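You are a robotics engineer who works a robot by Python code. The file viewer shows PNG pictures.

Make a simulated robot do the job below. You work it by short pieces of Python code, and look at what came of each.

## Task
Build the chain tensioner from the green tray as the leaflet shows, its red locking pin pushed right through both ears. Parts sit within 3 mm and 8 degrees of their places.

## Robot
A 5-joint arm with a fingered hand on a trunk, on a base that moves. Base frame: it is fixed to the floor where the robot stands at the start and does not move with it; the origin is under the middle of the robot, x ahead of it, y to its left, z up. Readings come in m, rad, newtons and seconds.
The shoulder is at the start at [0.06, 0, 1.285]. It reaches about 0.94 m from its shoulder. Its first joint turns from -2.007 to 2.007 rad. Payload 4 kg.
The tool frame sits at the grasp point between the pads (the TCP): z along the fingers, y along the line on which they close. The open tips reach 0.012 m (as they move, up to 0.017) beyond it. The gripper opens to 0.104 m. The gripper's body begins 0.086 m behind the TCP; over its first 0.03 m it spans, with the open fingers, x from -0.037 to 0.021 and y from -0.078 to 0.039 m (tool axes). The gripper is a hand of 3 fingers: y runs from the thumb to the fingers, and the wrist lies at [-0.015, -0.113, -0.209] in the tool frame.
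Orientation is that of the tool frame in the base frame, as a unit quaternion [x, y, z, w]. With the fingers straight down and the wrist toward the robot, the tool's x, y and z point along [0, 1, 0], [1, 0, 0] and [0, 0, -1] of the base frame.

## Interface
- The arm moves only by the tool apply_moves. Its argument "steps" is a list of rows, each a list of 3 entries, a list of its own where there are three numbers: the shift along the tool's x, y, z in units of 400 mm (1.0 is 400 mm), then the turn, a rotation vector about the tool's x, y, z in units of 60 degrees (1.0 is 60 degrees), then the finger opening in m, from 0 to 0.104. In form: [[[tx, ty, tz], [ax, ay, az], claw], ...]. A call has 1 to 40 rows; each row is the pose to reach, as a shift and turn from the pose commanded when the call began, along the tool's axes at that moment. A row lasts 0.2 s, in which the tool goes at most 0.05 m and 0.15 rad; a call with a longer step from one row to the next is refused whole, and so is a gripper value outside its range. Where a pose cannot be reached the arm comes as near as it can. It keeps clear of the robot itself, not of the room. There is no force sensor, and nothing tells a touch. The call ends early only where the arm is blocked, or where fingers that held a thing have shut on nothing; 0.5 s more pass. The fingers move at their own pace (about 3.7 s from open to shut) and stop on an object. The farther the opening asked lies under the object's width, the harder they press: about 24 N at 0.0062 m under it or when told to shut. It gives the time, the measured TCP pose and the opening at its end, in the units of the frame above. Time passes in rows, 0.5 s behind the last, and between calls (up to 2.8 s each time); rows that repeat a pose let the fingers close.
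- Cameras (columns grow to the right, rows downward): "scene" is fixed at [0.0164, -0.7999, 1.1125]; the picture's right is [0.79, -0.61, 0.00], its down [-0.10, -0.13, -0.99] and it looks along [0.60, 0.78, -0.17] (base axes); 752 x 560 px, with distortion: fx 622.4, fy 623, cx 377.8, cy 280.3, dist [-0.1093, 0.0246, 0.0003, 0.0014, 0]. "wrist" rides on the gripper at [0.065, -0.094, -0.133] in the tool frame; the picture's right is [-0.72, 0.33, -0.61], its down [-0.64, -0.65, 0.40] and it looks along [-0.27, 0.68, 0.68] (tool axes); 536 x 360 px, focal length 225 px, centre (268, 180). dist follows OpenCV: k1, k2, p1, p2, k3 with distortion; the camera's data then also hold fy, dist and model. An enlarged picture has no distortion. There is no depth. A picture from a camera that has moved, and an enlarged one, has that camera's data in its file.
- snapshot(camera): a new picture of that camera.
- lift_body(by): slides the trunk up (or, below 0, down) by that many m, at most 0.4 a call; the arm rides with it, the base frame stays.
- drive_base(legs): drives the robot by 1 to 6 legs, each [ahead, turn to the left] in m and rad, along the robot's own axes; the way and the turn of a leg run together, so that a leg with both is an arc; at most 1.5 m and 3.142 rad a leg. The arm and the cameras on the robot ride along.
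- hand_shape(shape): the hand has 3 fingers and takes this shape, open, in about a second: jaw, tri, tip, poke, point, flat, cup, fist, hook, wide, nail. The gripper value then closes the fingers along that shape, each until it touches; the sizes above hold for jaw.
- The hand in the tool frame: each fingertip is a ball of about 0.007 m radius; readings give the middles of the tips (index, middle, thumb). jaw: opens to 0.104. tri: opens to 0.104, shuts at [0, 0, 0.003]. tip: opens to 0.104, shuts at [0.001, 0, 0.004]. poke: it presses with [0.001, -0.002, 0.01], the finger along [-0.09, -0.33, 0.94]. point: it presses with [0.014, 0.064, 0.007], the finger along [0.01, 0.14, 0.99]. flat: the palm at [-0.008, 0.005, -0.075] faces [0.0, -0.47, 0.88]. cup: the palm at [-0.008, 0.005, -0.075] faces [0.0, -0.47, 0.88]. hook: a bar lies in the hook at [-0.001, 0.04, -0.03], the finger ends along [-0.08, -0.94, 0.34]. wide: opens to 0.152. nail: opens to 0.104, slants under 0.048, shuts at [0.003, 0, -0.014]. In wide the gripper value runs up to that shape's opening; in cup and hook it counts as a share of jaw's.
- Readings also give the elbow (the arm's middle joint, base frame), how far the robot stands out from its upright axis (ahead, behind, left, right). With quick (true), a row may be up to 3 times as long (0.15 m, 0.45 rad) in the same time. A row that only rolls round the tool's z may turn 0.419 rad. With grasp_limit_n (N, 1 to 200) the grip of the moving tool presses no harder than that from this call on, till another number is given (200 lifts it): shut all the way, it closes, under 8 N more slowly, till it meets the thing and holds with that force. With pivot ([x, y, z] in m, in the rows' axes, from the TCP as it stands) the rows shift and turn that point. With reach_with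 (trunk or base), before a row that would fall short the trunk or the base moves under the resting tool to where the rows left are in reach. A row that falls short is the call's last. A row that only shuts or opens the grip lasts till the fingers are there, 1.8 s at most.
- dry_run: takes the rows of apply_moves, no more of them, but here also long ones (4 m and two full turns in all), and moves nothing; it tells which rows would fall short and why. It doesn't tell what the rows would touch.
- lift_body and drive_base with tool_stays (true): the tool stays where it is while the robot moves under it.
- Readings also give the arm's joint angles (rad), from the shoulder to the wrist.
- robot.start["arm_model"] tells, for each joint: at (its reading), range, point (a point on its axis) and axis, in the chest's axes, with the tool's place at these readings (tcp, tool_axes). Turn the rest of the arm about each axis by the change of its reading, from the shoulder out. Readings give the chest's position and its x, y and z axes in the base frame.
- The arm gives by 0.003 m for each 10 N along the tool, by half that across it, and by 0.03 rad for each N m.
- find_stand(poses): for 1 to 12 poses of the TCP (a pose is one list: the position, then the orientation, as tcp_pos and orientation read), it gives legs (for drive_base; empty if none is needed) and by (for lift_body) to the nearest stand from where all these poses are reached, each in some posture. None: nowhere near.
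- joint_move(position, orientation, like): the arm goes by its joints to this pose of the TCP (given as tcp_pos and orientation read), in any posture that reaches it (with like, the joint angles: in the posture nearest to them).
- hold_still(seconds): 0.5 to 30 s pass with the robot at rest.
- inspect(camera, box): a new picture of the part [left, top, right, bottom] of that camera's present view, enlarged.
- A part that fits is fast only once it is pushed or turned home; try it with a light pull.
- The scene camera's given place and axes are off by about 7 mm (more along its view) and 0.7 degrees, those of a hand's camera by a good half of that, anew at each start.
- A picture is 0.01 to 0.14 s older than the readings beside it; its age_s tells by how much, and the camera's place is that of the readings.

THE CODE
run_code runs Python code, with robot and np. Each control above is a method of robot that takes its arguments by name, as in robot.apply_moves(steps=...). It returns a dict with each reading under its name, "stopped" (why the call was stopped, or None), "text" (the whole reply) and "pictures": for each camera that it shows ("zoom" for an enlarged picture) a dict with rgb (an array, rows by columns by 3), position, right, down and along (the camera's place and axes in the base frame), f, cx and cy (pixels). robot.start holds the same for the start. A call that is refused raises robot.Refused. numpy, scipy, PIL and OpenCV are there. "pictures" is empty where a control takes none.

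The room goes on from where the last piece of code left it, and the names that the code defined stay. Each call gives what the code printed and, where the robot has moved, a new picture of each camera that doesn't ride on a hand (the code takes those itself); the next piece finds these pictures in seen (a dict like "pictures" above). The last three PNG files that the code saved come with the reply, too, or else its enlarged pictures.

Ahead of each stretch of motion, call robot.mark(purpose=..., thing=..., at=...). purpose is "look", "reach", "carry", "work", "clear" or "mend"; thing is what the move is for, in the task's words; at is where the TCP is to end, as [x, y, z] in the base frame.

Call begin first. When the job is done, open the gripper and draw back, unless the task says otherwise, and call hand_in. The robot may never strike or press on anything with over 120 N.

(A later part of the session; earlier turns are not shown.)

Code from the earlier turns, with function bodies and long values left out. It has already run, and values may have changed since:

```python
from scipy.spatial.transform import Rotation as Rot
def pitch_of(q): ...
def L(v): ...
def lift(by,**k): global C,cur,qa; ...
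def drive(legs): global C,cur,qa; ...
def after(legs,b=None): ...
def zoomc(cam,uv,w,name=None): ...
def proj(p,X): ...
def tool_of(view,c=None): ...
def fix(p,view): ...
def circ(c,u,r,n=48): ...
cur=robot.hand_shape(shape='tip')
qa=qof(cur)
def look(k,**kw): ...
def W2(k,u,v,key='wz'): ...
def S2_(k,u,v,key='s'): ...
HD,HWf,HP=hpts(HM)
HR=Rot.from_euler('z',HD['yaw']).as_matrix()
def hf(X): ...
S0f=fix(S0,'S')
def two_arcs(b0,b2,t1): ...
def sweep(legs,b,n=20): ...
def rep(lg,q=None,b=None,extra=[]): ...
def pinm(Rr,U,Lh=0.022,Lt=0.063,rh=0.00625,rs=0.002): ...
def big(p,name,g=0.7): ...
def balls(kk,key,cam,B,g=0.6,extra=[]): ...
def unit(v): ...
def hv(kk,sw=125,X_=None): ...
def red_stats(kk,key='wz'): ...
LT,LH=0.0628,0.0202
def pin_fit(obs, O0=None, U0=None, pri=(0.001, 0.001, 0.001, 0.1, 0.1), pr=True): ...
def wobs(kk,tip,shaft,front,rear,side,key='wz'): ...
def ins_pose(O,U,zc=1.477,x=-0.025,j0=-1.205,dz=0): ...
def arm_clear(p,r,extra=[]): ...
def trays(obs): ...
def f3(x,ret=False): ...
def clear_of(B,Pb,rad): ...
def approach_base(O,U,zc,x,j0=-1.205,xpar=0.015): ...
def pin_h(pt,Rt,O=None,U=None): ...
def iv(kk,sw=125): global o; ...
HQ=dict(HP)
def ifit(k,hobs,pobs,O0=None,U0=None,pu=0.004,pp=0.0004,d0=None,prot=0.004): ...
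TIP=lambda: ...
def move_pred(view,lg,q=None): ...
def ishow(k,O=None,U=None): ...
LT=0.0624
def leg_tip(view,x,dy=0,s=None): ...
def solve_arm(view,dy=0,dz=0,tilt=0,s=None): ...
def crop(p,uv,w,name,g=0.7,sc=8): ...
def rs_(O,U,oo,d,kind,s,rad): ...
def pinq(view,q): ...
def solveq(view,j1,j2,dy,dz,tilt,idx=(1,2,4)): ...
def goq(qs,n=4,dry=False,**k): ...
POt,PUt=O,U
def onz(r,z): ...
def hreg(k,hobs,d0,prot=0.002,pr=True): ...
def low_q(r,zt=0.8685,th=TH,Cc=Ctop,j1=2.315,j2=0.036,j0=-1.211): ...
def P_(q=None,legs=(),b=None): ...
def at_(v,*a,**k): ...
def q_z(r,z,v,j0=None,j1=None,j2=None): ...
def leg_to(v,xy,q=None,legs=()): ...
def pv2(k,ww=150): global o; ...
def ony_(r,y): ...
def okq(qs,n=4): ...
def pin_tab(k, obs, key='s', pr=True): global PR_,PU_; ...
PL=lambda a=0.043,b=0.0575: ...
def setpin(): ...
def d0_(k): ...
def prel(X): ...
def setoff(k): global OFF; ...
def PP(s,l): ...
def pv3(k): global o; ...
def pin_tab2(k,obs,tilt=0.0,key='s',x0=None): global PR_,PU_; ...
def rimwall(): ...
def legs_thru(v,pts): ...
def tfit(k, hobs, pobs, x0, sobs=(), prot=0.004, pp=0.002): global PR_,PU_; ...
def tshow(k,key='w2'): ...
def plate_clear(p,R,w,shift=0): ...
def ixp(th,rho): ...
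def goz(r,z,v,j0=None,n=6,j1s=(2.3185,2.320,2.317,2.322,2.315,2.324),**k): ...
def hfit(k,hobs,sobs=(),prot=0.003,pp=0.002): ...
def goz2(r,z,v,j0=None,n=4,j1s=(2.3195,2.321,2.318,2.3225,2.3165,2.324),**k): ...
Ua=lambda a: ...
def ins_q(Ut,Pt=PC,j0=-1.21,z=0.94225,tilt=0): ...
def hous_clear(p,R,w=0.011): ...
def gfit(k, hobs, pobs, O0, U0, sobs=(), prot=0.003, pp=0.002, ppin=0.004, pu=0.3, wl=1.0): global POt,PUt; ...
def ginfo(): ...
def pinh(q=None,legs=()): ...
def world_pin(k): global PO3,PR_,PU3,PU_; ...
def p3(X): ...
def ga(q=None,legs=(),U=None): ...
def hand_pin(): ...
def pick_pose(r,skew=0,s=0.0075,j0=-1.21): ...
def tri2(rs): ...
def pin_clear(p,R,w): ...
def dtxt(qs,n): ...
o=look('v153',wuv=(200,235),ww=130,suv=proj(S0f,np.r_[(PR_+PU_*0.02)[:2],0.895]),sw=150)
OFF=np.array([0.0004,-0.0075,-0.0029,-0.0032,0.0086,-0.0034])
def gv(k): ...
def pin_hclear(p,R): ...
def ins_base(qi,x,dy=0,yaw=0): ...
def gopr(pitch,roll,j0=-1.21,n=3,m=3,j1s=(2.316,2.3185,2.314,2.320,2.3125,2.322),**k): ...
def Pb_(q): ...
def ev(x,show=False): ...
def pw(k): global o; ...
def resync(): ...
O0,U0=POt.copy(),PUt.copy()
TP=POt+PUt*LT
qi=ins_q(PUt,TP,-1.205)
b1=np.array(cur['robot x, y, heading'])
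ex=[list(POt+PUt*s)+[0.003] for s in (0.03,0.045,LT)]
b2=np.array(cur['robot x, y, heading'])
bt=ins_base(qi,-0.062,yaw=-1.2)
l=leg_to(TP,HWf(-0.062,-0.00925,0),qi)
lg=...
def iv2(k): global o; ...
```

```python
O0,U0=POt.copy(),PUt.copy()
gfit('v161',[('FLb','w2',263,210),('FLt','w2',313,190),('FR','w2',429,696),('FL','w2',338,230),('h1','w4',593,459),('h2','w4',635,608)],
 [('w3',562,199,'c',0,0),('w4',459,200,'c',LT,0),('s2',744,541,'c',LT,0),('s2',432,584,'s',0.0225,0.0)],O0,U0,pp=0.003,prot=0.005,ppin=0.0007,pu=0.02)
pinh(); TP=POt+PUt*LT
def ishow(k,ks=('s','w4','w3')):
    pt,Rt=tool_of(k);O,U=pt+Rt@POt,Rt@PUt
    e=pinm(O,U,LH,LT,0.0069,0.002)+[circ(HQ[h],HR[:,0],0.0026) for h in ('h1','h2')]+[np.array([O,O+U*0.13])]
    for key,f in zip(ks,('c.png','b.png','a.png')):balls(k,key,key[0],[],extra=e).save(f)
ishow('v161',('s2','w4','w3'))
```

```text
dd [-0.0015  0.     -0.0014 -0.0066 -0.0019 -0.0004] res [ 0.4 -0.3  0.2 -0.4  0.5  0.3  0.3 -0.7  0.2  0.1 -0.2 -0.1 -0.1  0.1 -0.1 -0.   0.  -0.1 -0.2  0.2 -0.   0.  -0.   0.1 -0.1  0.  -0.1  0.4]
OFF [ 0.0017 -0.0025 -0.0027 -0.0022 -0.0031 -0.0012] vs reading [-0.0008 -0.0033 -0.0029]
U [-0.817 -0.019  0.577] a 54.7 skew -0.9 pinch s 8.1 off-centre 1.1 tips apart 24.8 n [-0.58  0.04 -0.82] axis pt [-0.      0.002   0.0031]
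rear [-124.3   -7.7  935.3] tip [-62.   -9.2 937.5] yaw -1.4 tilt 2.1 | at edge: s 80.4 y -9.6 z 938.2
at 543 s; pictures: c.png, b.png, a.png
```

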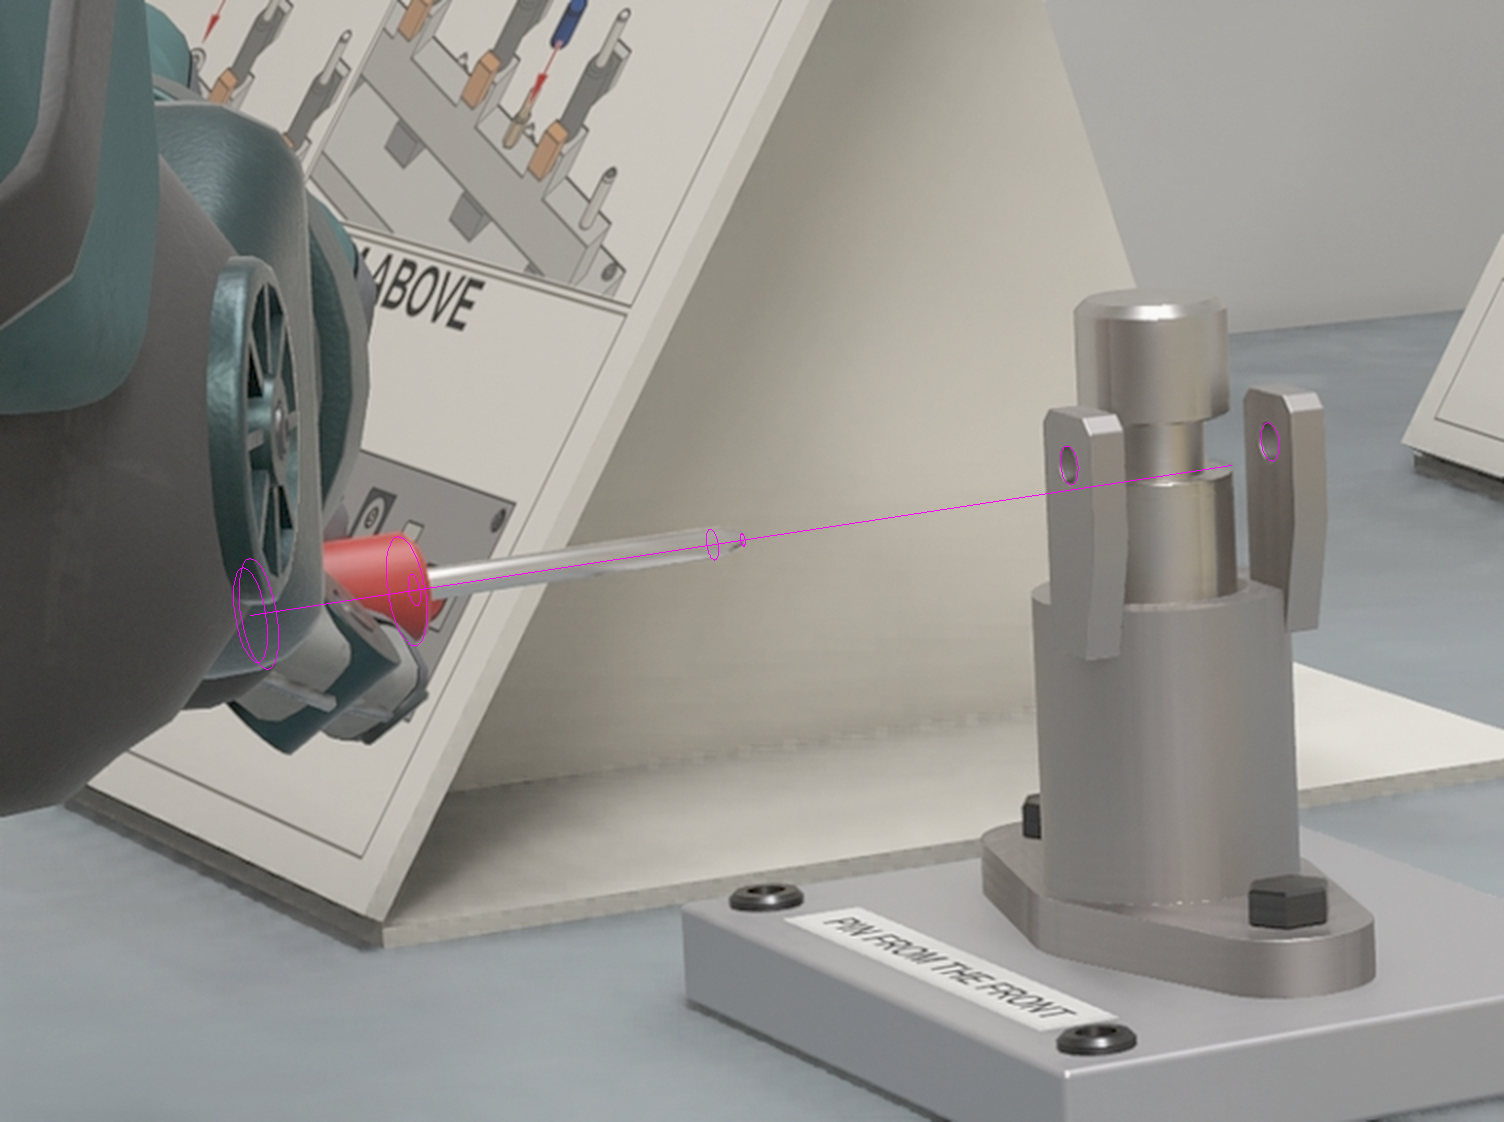

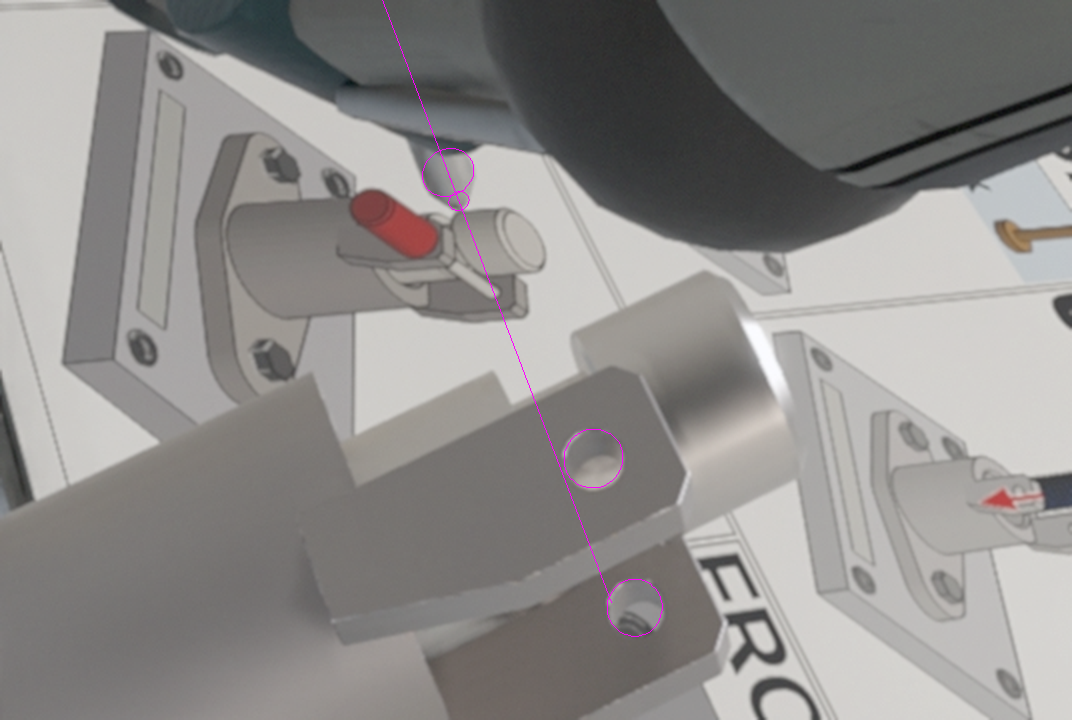

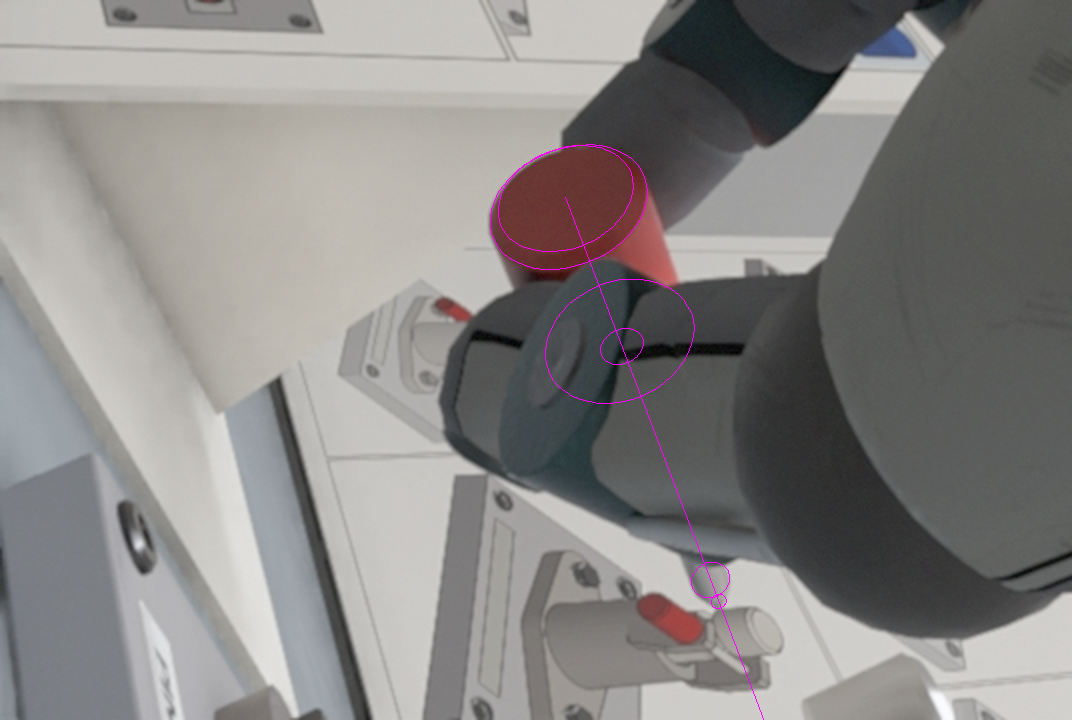

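```python
qi=ins_q(PUt,TP,-1.205,z=0.9424,tilt=0.3);print(qi)
gopr(pitch_of(qi),qi[4],j0=-1.205,n=2,m=2);pinh()
print('stopped',cur['stopped'])
iv2('v162')
```

```text
[-1.205   2.3185  0.036  -0.7349 -0.445 ]
every row is in reach
[-1.206  2.311  0.044 -0.735 -0.443] pitch 2.8 [0.2852, 0.1116, 0.9463] 0.0079 []
dq err [-0.001  -0.005   0.008  -0.0026  0.002 ] None
rear [-123.9   -5.6  943.5] tip [-61.5  -7.6 943.8] yaw -1.8 tilt 0.2 | at edge: s 80.0 y -8.1 z 943.8
stopped None
at 544 s; pictures: scene, a.png, b.png, c.png
```

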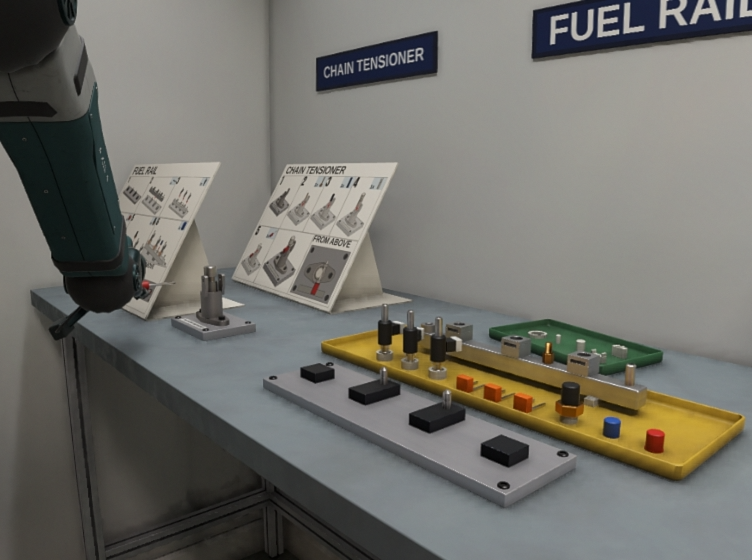

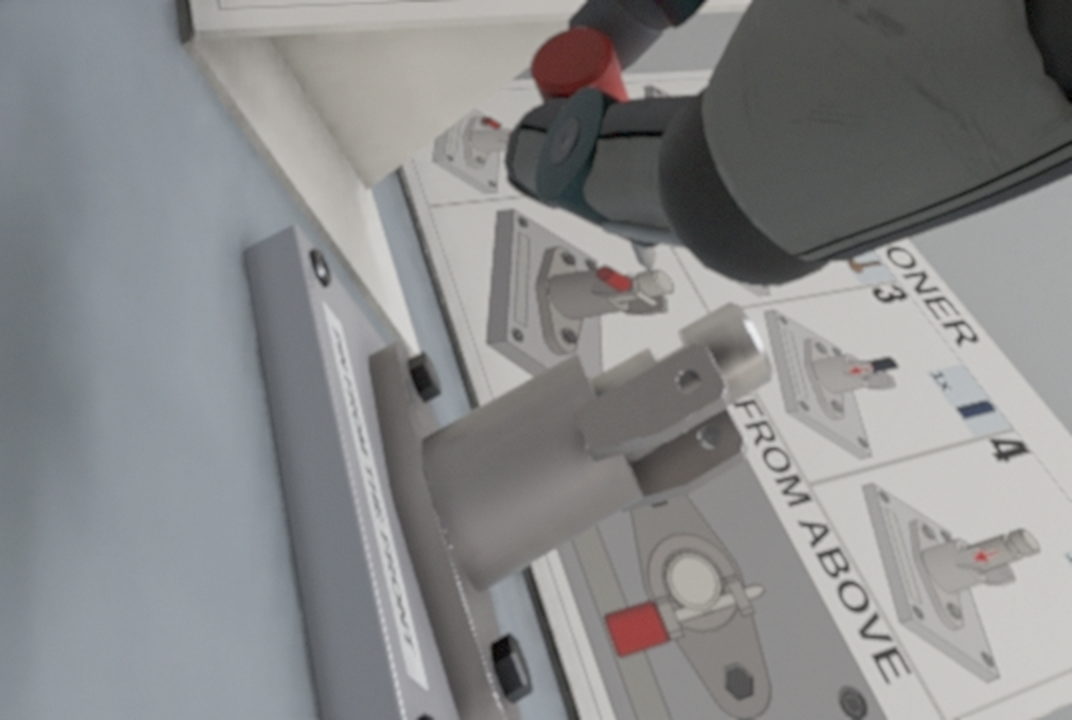

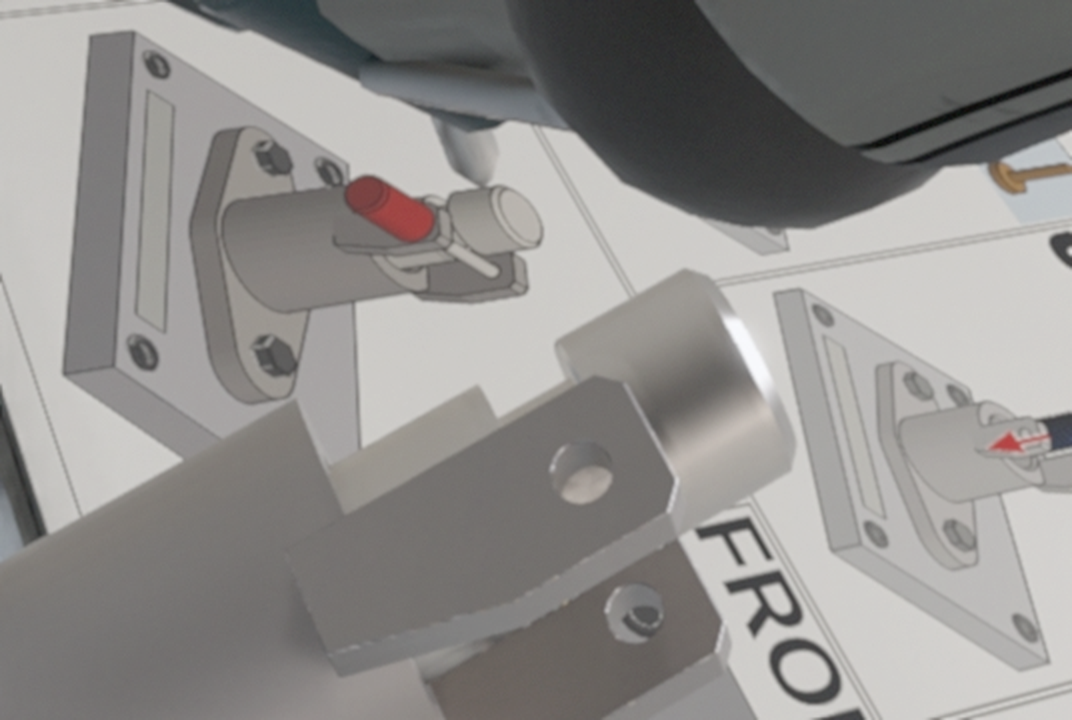

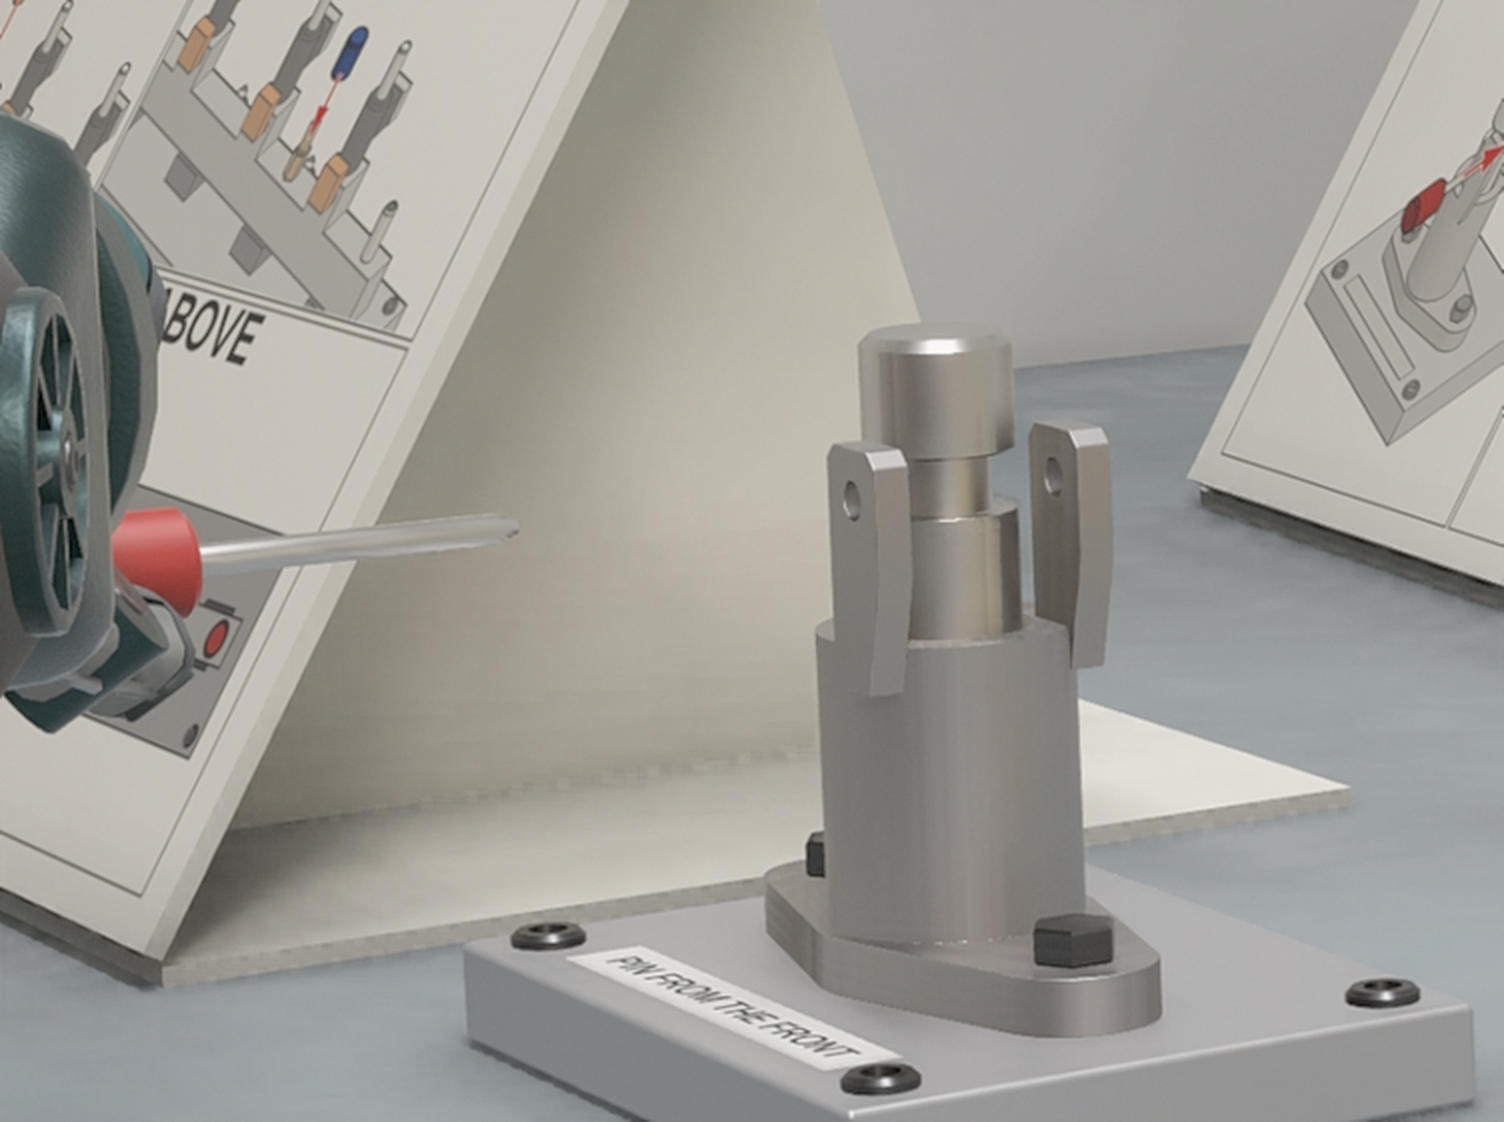

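```python
O0,U0=POt.copy(),PUt.copy()
gfit('v162',[('FLb','w2',245,248),('FLt','w2',295,224),('FL','w2',323,266),('h1','w4',581,473),('h2','w4',634,613)],
 [('w3',563,199,'c',0,0),('w4',483,176,'c',LT,0),('s',519,527,'c',LT,0),('s',202,560,'s',0.0225,0.0)],O0,U0,pp=0.002,prot=0.004,ppin=0.0004,pu=0.008,wl=2)
pinh();TP=POt+PUt*LT
LOG=[]
def step(x,dy=0.0,k=None):
    l=leg_to(TP,HWf(x,-0.00925+dy,0));print('leg',l);LOG.append((l,hf(at_(TP))));pred=P_(None,[l]);drive([l])
    p,R=P_();OFF[:3]+=pred[0]-p;OFF[3:]+=Rot.from_matrix(pred[1]@R.T).as_rotvec();pinh()
    if k:iv2(k)
step(-0.026,0.0,'v163')
```

```text
dd [-0.0001  0.0006  0.     -0.008   0.004  -0.0012] res [ 0.6 -0.4  0.3 -0.3  0.4  0.4  0.  -0.2 -0.6  0.  -0.  -0.1 -0.   0.   0.  -0.2  0.2 -0.   0.  -0.1  0.  -0.2  0.1 -0.   0.4]
OFF [ 0.0016 -0.0019 -0.0027 -0.0102  0.0009 -0.0024] vs reading [-0.0006 -0.0026 -0.0022]
U [-0.817 -0.017  0.576] a 54.8 skew -0.8 pinch s 8.0 off-centre 0.9 tips apart 24.8 n [-0.58  0.04 -0.82] axis pt [0.0001 0.002  0.0032]
rear [-123.8   -4.9  943.5] tip [-61.4  -6.9 943.5] yaw -1.8 tilt 0.1 | at edge: s 79.8 y -7.5 z 943.6
leg [0.0395 0.0059]
drive [-0.0433, -0.5556, -0.059] [-1.206  2.311  0.044 -0.737 -0.443] [0.3194, 0.11, 0.9454] [] dt 1.4
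rear [-88.4  -7.6 943.5] tip [-26.   -9.3 943.5] yaw -1.5 tilt 0.1 | at edge: s 44.4 y -8.8 z 943.5
at 546 s; pictures: scene, a.png, b.png, c.png
```

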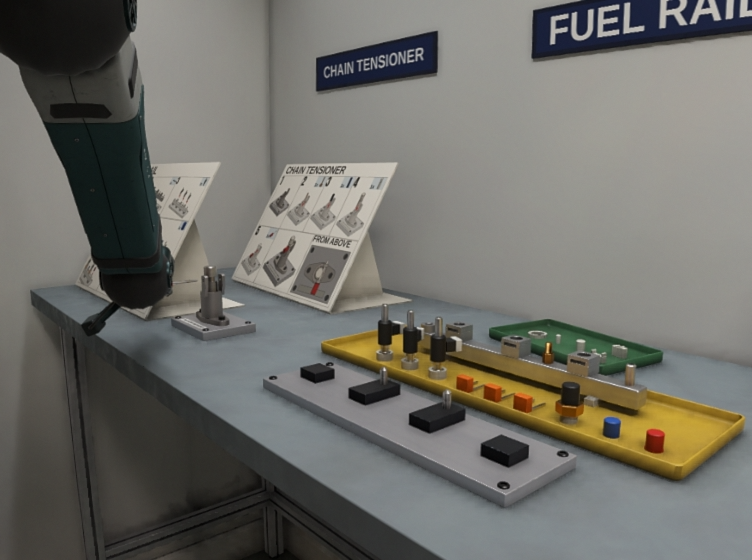

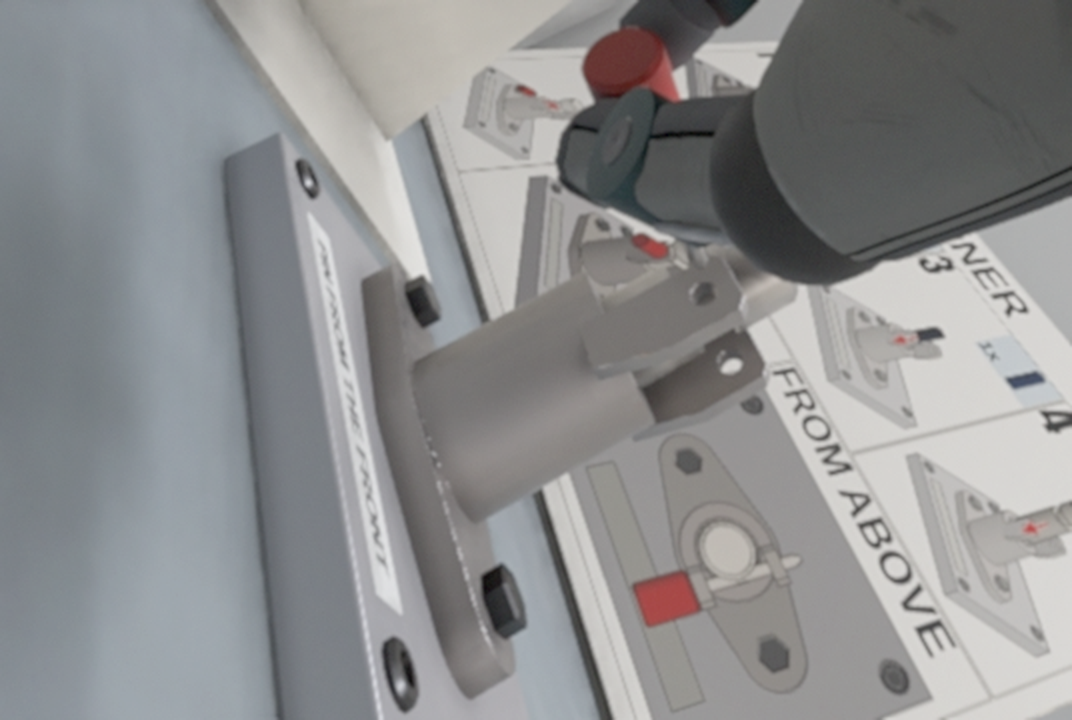

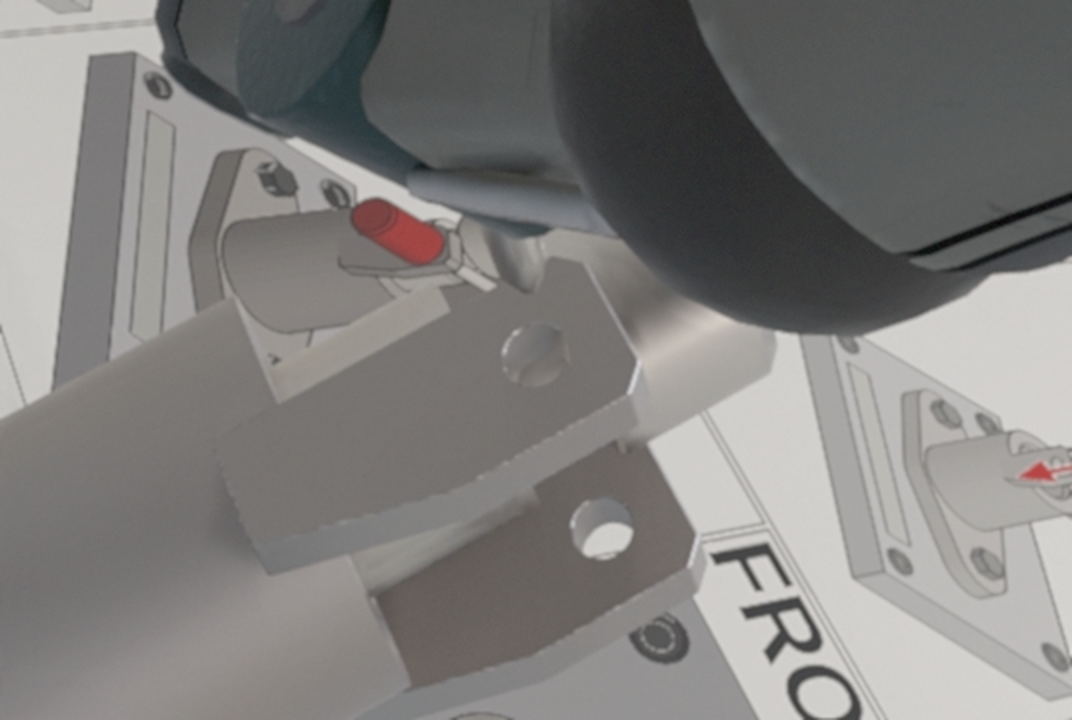

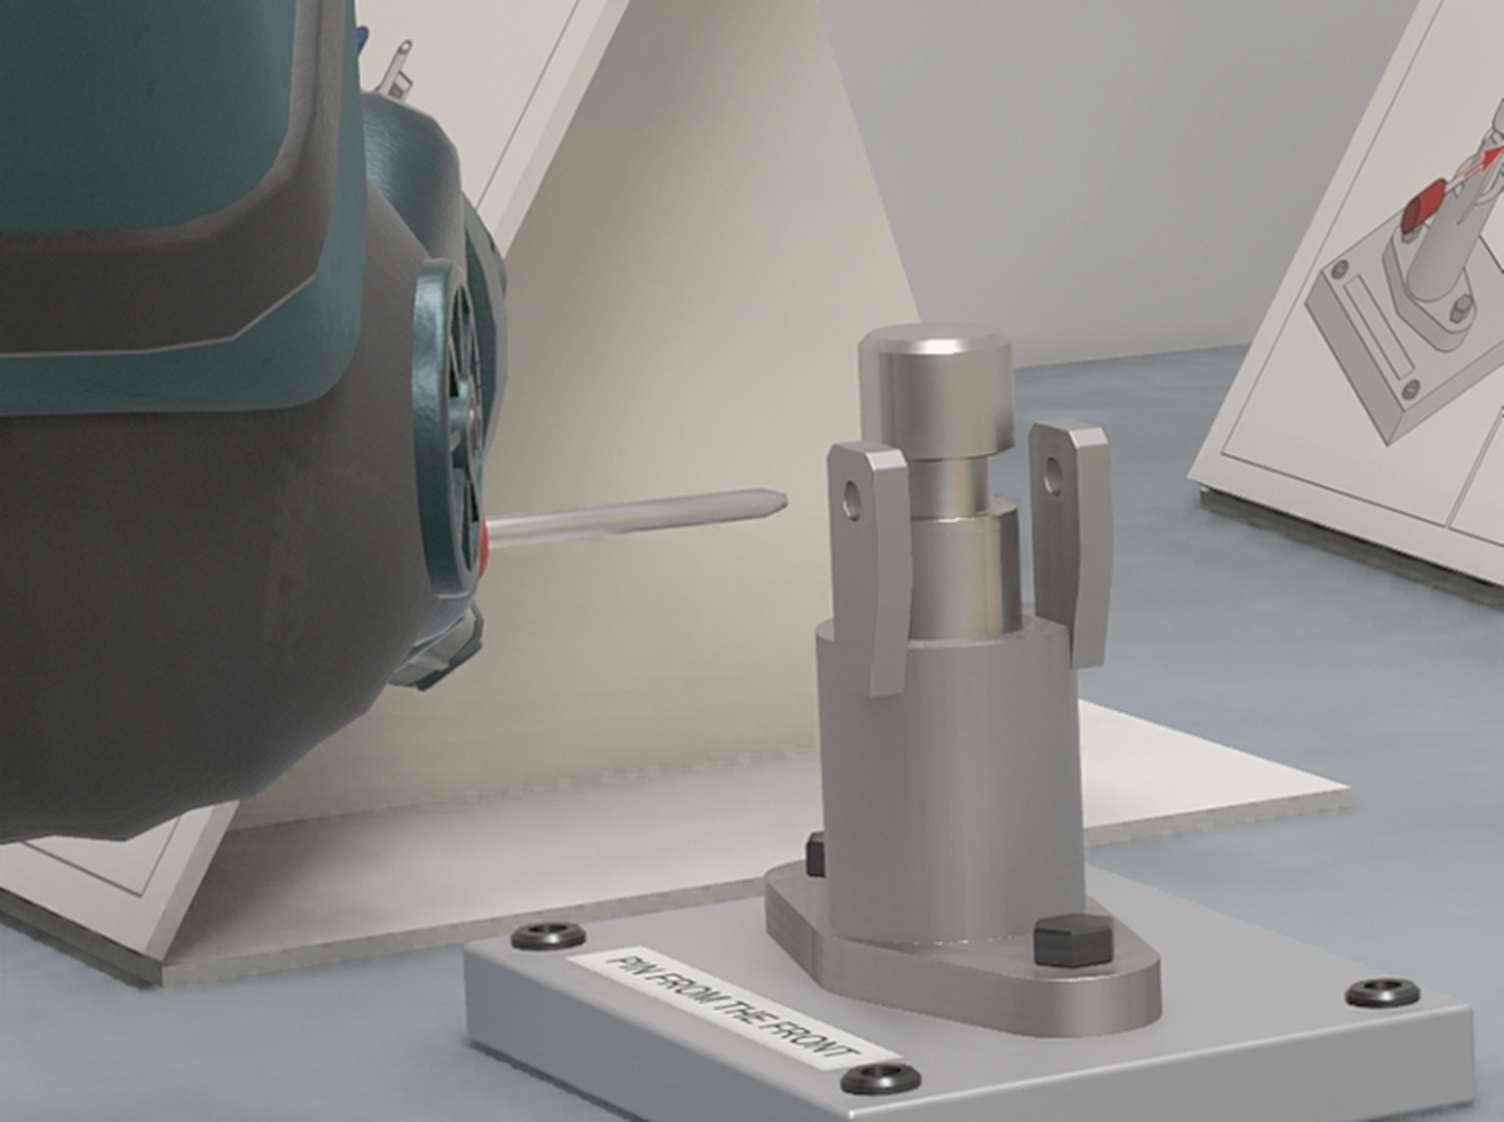

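```python
O0,U0=POt.copy(),PUt.copy()
gfit('v163',[('FLb','w2',225,158),('FLt','w2',279,133),('FL','w2',310,176),('FR','w2',404,672),('h1','w4',535.5,354),('h2','w4',601.5,528)],
 [('w3',563,199,'c',0,0),('w4',530,284,'c',LT,0),('s',787,501,'c',LT,0),('s',490,534,'s',0.0225,0.0)],O0,U0,pp=0.002,prot=0.004,ppin=0.0004,pu=0.006,wl=2)
pinh(); TP=POt+PUt*LT; ishow('v163')
crop(o['w4'],(540,330),130,'a.png',0.6)
```

```text
dd [-0.0005 -0.0003 -0.0001  0.0051 -0.0041  0.0004] res [ 0.5 -0.4  0.1 -0.5  0.5  0.3  0.1 -0.2 -0.3  0.2 -0.6 -0.3 -0.2  0.3  0.1 -0.1  0.2 -0.2  0.  -0.   0.1  0.2 -0.3  0.2 -0.4  0.1 -0.3  0. ]
OFF [-0.0011 -0.0028 -0.0033 -0.007  -0.0024 -0.0022] vs reading [ 0.0003 -0.0016 -0.0015]
U [-0.817 -0.019  0.576] a 54.8 skew -0.9 pinch s 7.8 off-centre 0.8 tips apart 24.8 n [-0.58  0.04 -0.82] axis pt [0.0002 0.0019 0.0034]
rear [-88.7  -7.8 943.2] tip [-26.3  -9.5 943.5] yaw -1.5 tilt 0.2 | at edge: s 44.7 y -9.0 z 943.4
a.png 2x coords =  410 +u/4 238 +v/4
at 546 s; pictures: c.png, b.png, a.png
```

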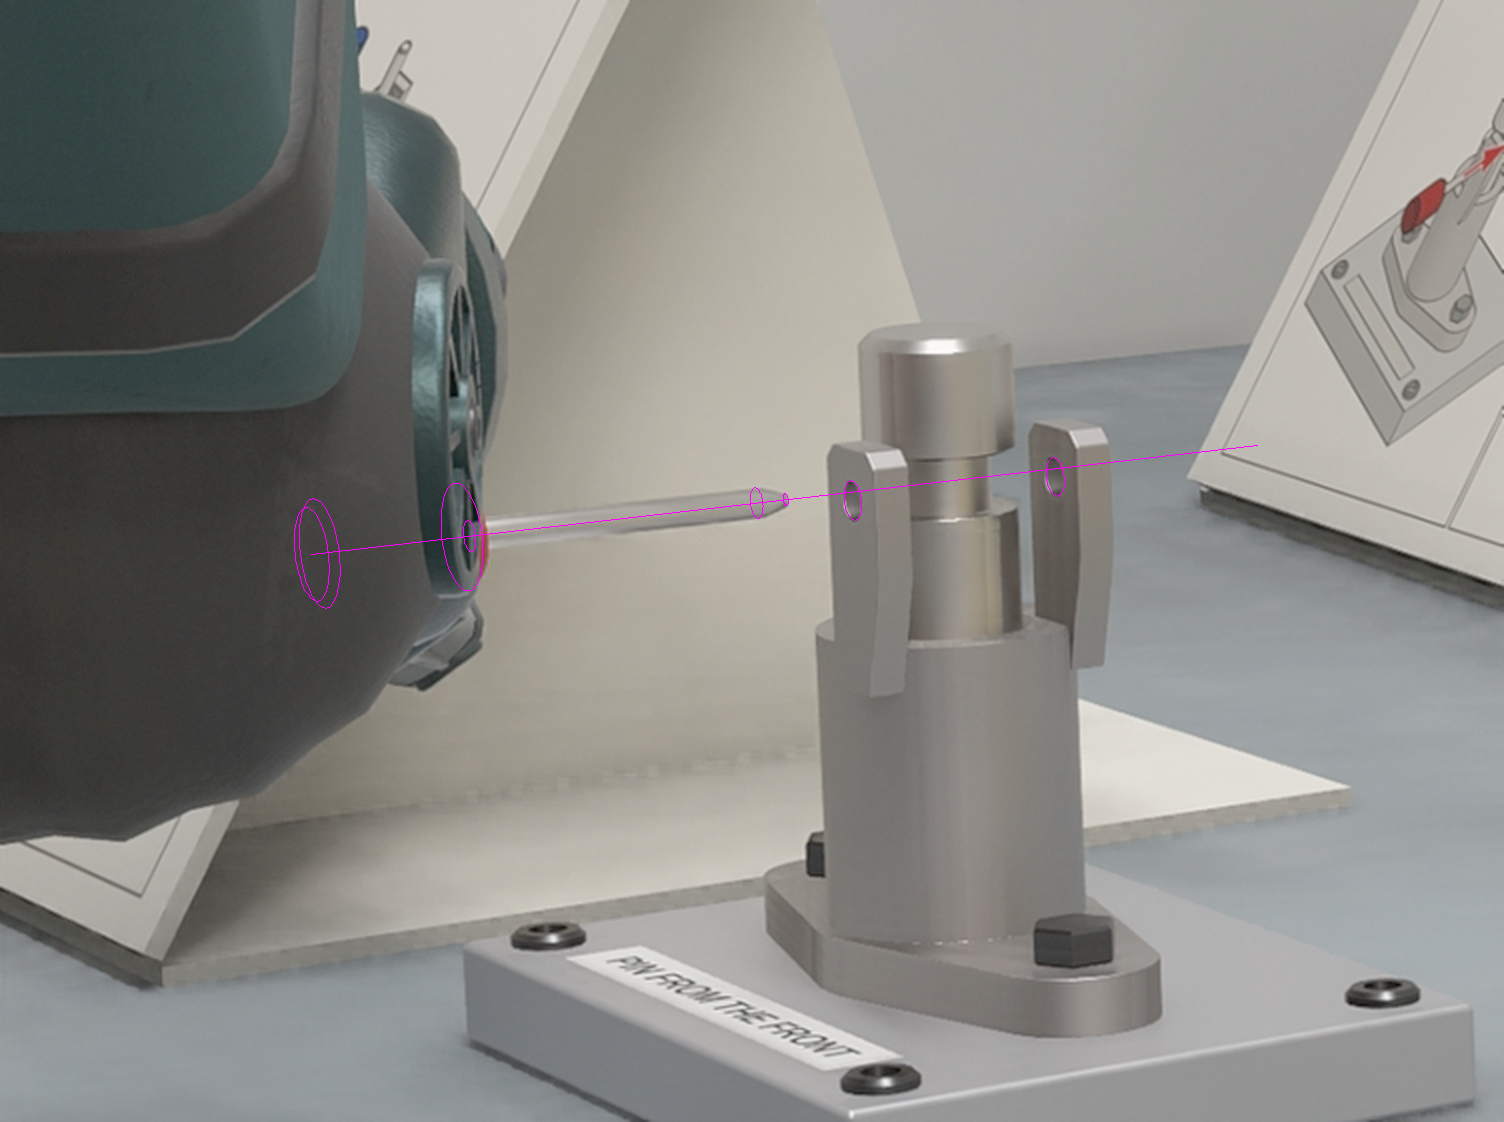

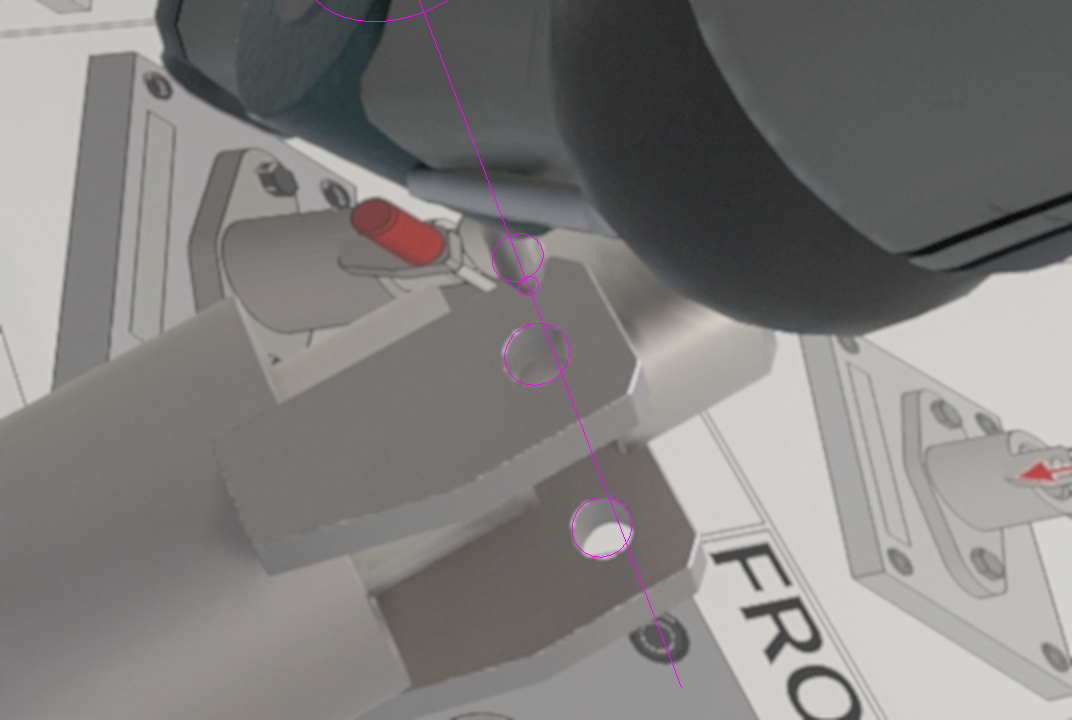

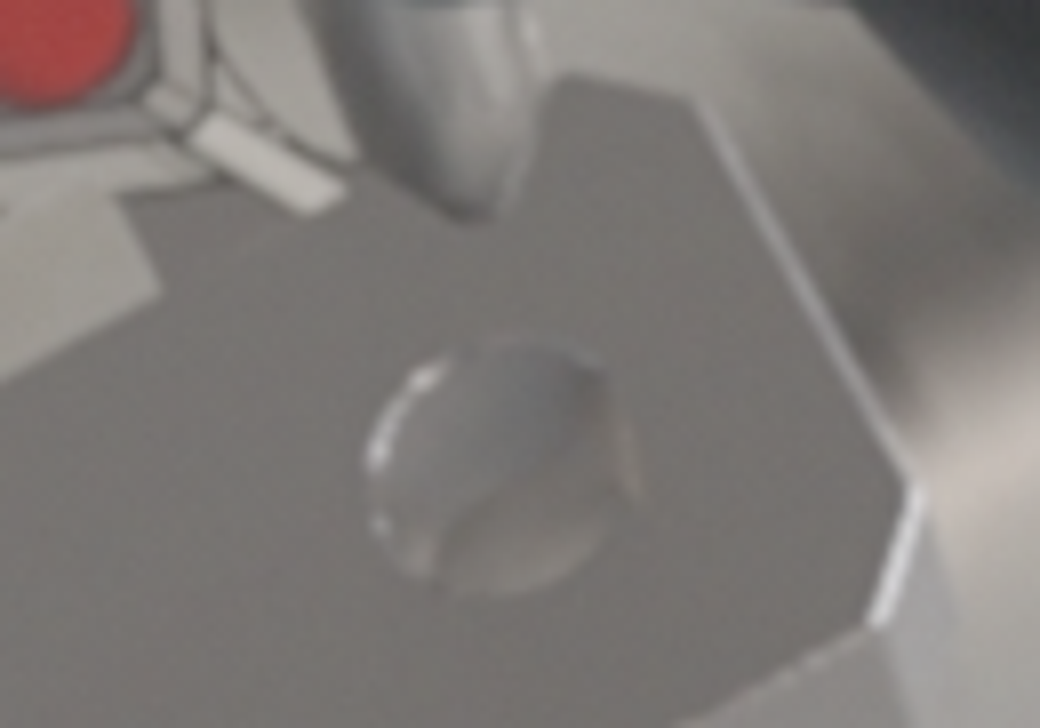

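```python
crop(o['s'],(810,500),100,'a.png',0.8,sc=12);crop(o['s'],(1053,477),100,'b.png',0.8,sc=12);crop(o['w4'],(600,528),100,'c.png',0.6,sc=12)
print(hf(fix(o['w4'],'v163')['position']),hf(fix(o['s'],'S')['position']))
```

```text
a.png 2x coords =  710 +u/6 430 +v/6
b.png 2x coords =  952 +u/6 406 +v/6
c.png 2x coords =  500 +u/6 458 +v/6
[-0.2131 -0.1254  0.9297] [-0.4332 -0.8944  1.1101]
at 546 s; pictures: a.png, b.png, c.png
```

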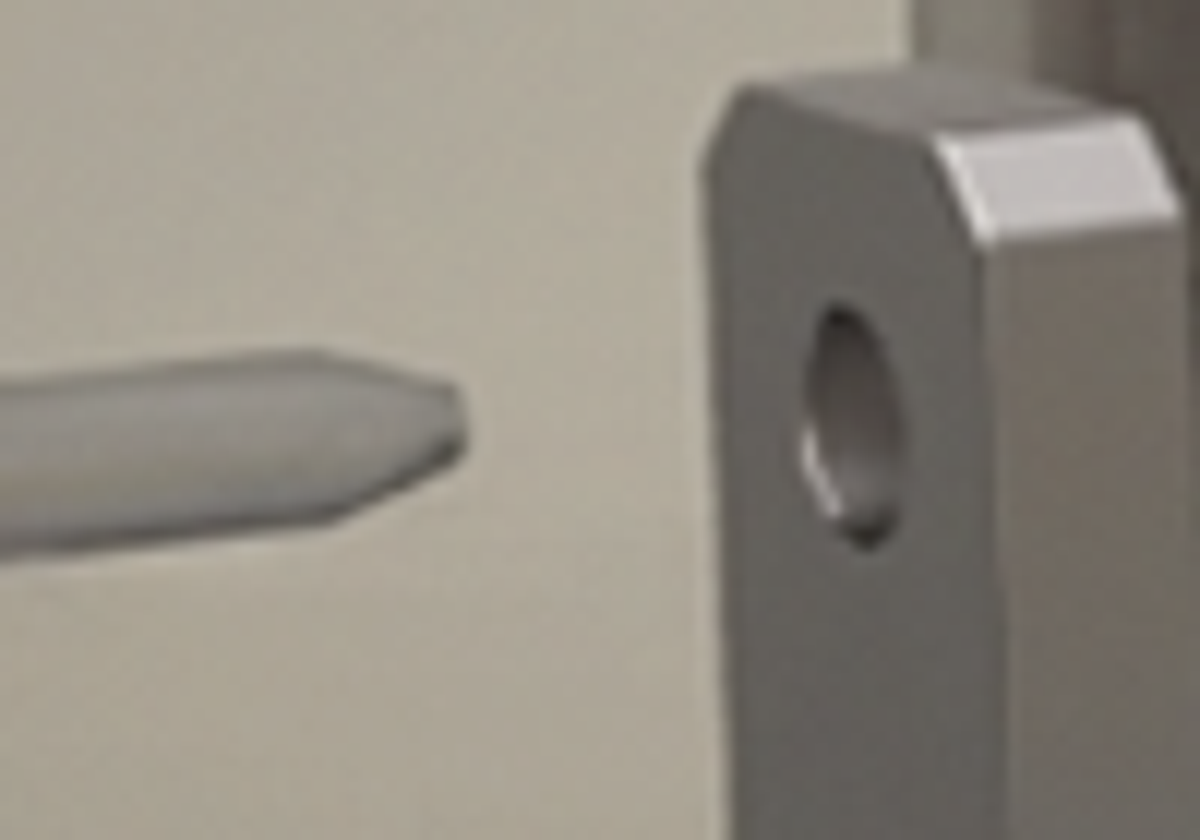

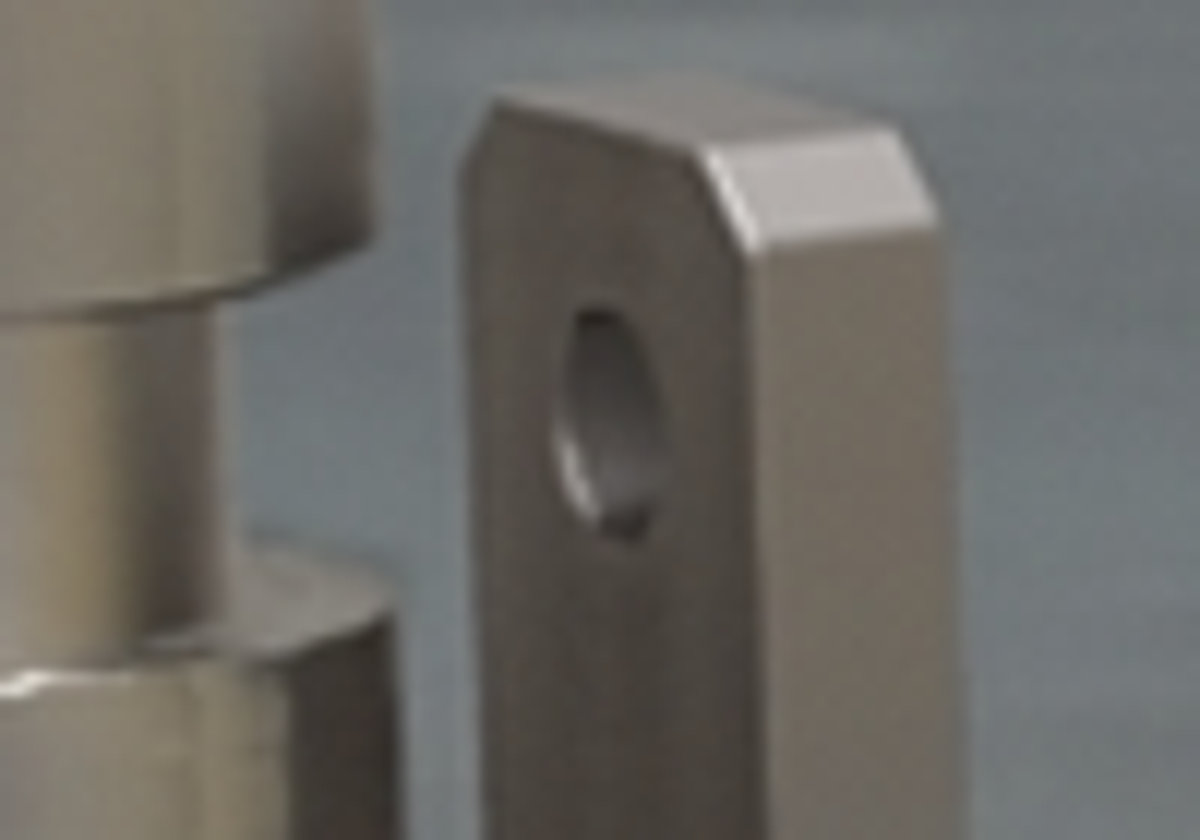

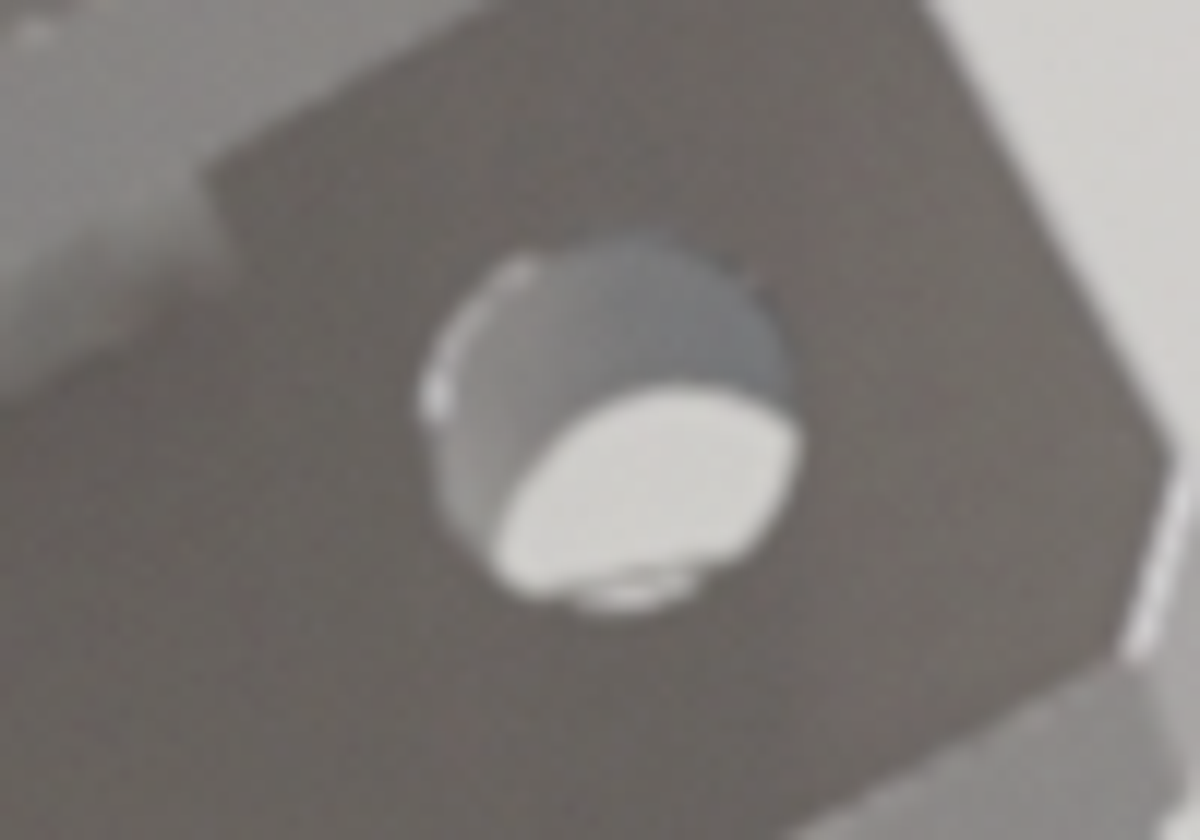

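```python
def tri(k,wt,wh,st,hn='h1'):
    # tip against a hole, seen in the same pictures
    sh={'h1':(852,500.2),'h2':(1053.7,476)}[hn];A=[];b=[]
    for (o1,d1),(o2,d2) in ((W2(k,*wt,'w4'),W2(k,*wh,'w4')),(S2_(k,*st),S2_(k,*sh))):
        d1,d2=unit(d1),unit(d2);r=Rot.align_vectors([unit(HQ[hn]-o2)],[d2])[0];d1=r.apply(d1);Pm=np.eye(3)-np.outer(d1,d1);A.append(Pm);b.append(Pm@o1)
    X,rs=np.linalg.lstsq(np.vstack(A),np.hstack(b),rcond=None)[:2];T=hf(X)
    print('tip x %.2f dy %.2f dz %.2f miss %.2f'%(T[0]*1e3,(T[1]-hf(HQ[hn])[1])*1e3,(T[2]-HQ[hn][2])*1e3,np.sqrt(2*rs[0])*1e3));return X
X=tri('v163',(529,283.8),(535.5,354.5),(784.8,500))
OFF[:3]+=X-at_(TP);pinh()
robot.mark(purpose='work',thing='red locking pin',at=L(HWf(-0.031,-0.0093,0.9422)))
lift(-0.0013);print(cur['stopped']);pinh();iv2('v164')
```

```text
tip x -26.40 dy -0.20 dz 1.27 miss 0.34
rear [-88.8  -7.8 943.3] tip [-26.4  -9.5 943.5] yaw -1.5 tilt 0.2 | at edge: s 44.8 y -9.0 z 943.4
lift -0.0013 [-1.206  2.309  0.047 -0.737 -0.443] [0.3203, 0.1107, 0.9432] [-0.0444, -0.5546, 1.476] [-0.988, 0.002] []
None
rear [-87.4  -8.4 942.2] tip [-25.  -10.2 942.4] yaw -1.7 tilt 0.2 | at edge: s 43.4 y -9.6 z 942.4
at 546 s; pictures: scene, a.png, b.png, c.png
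```

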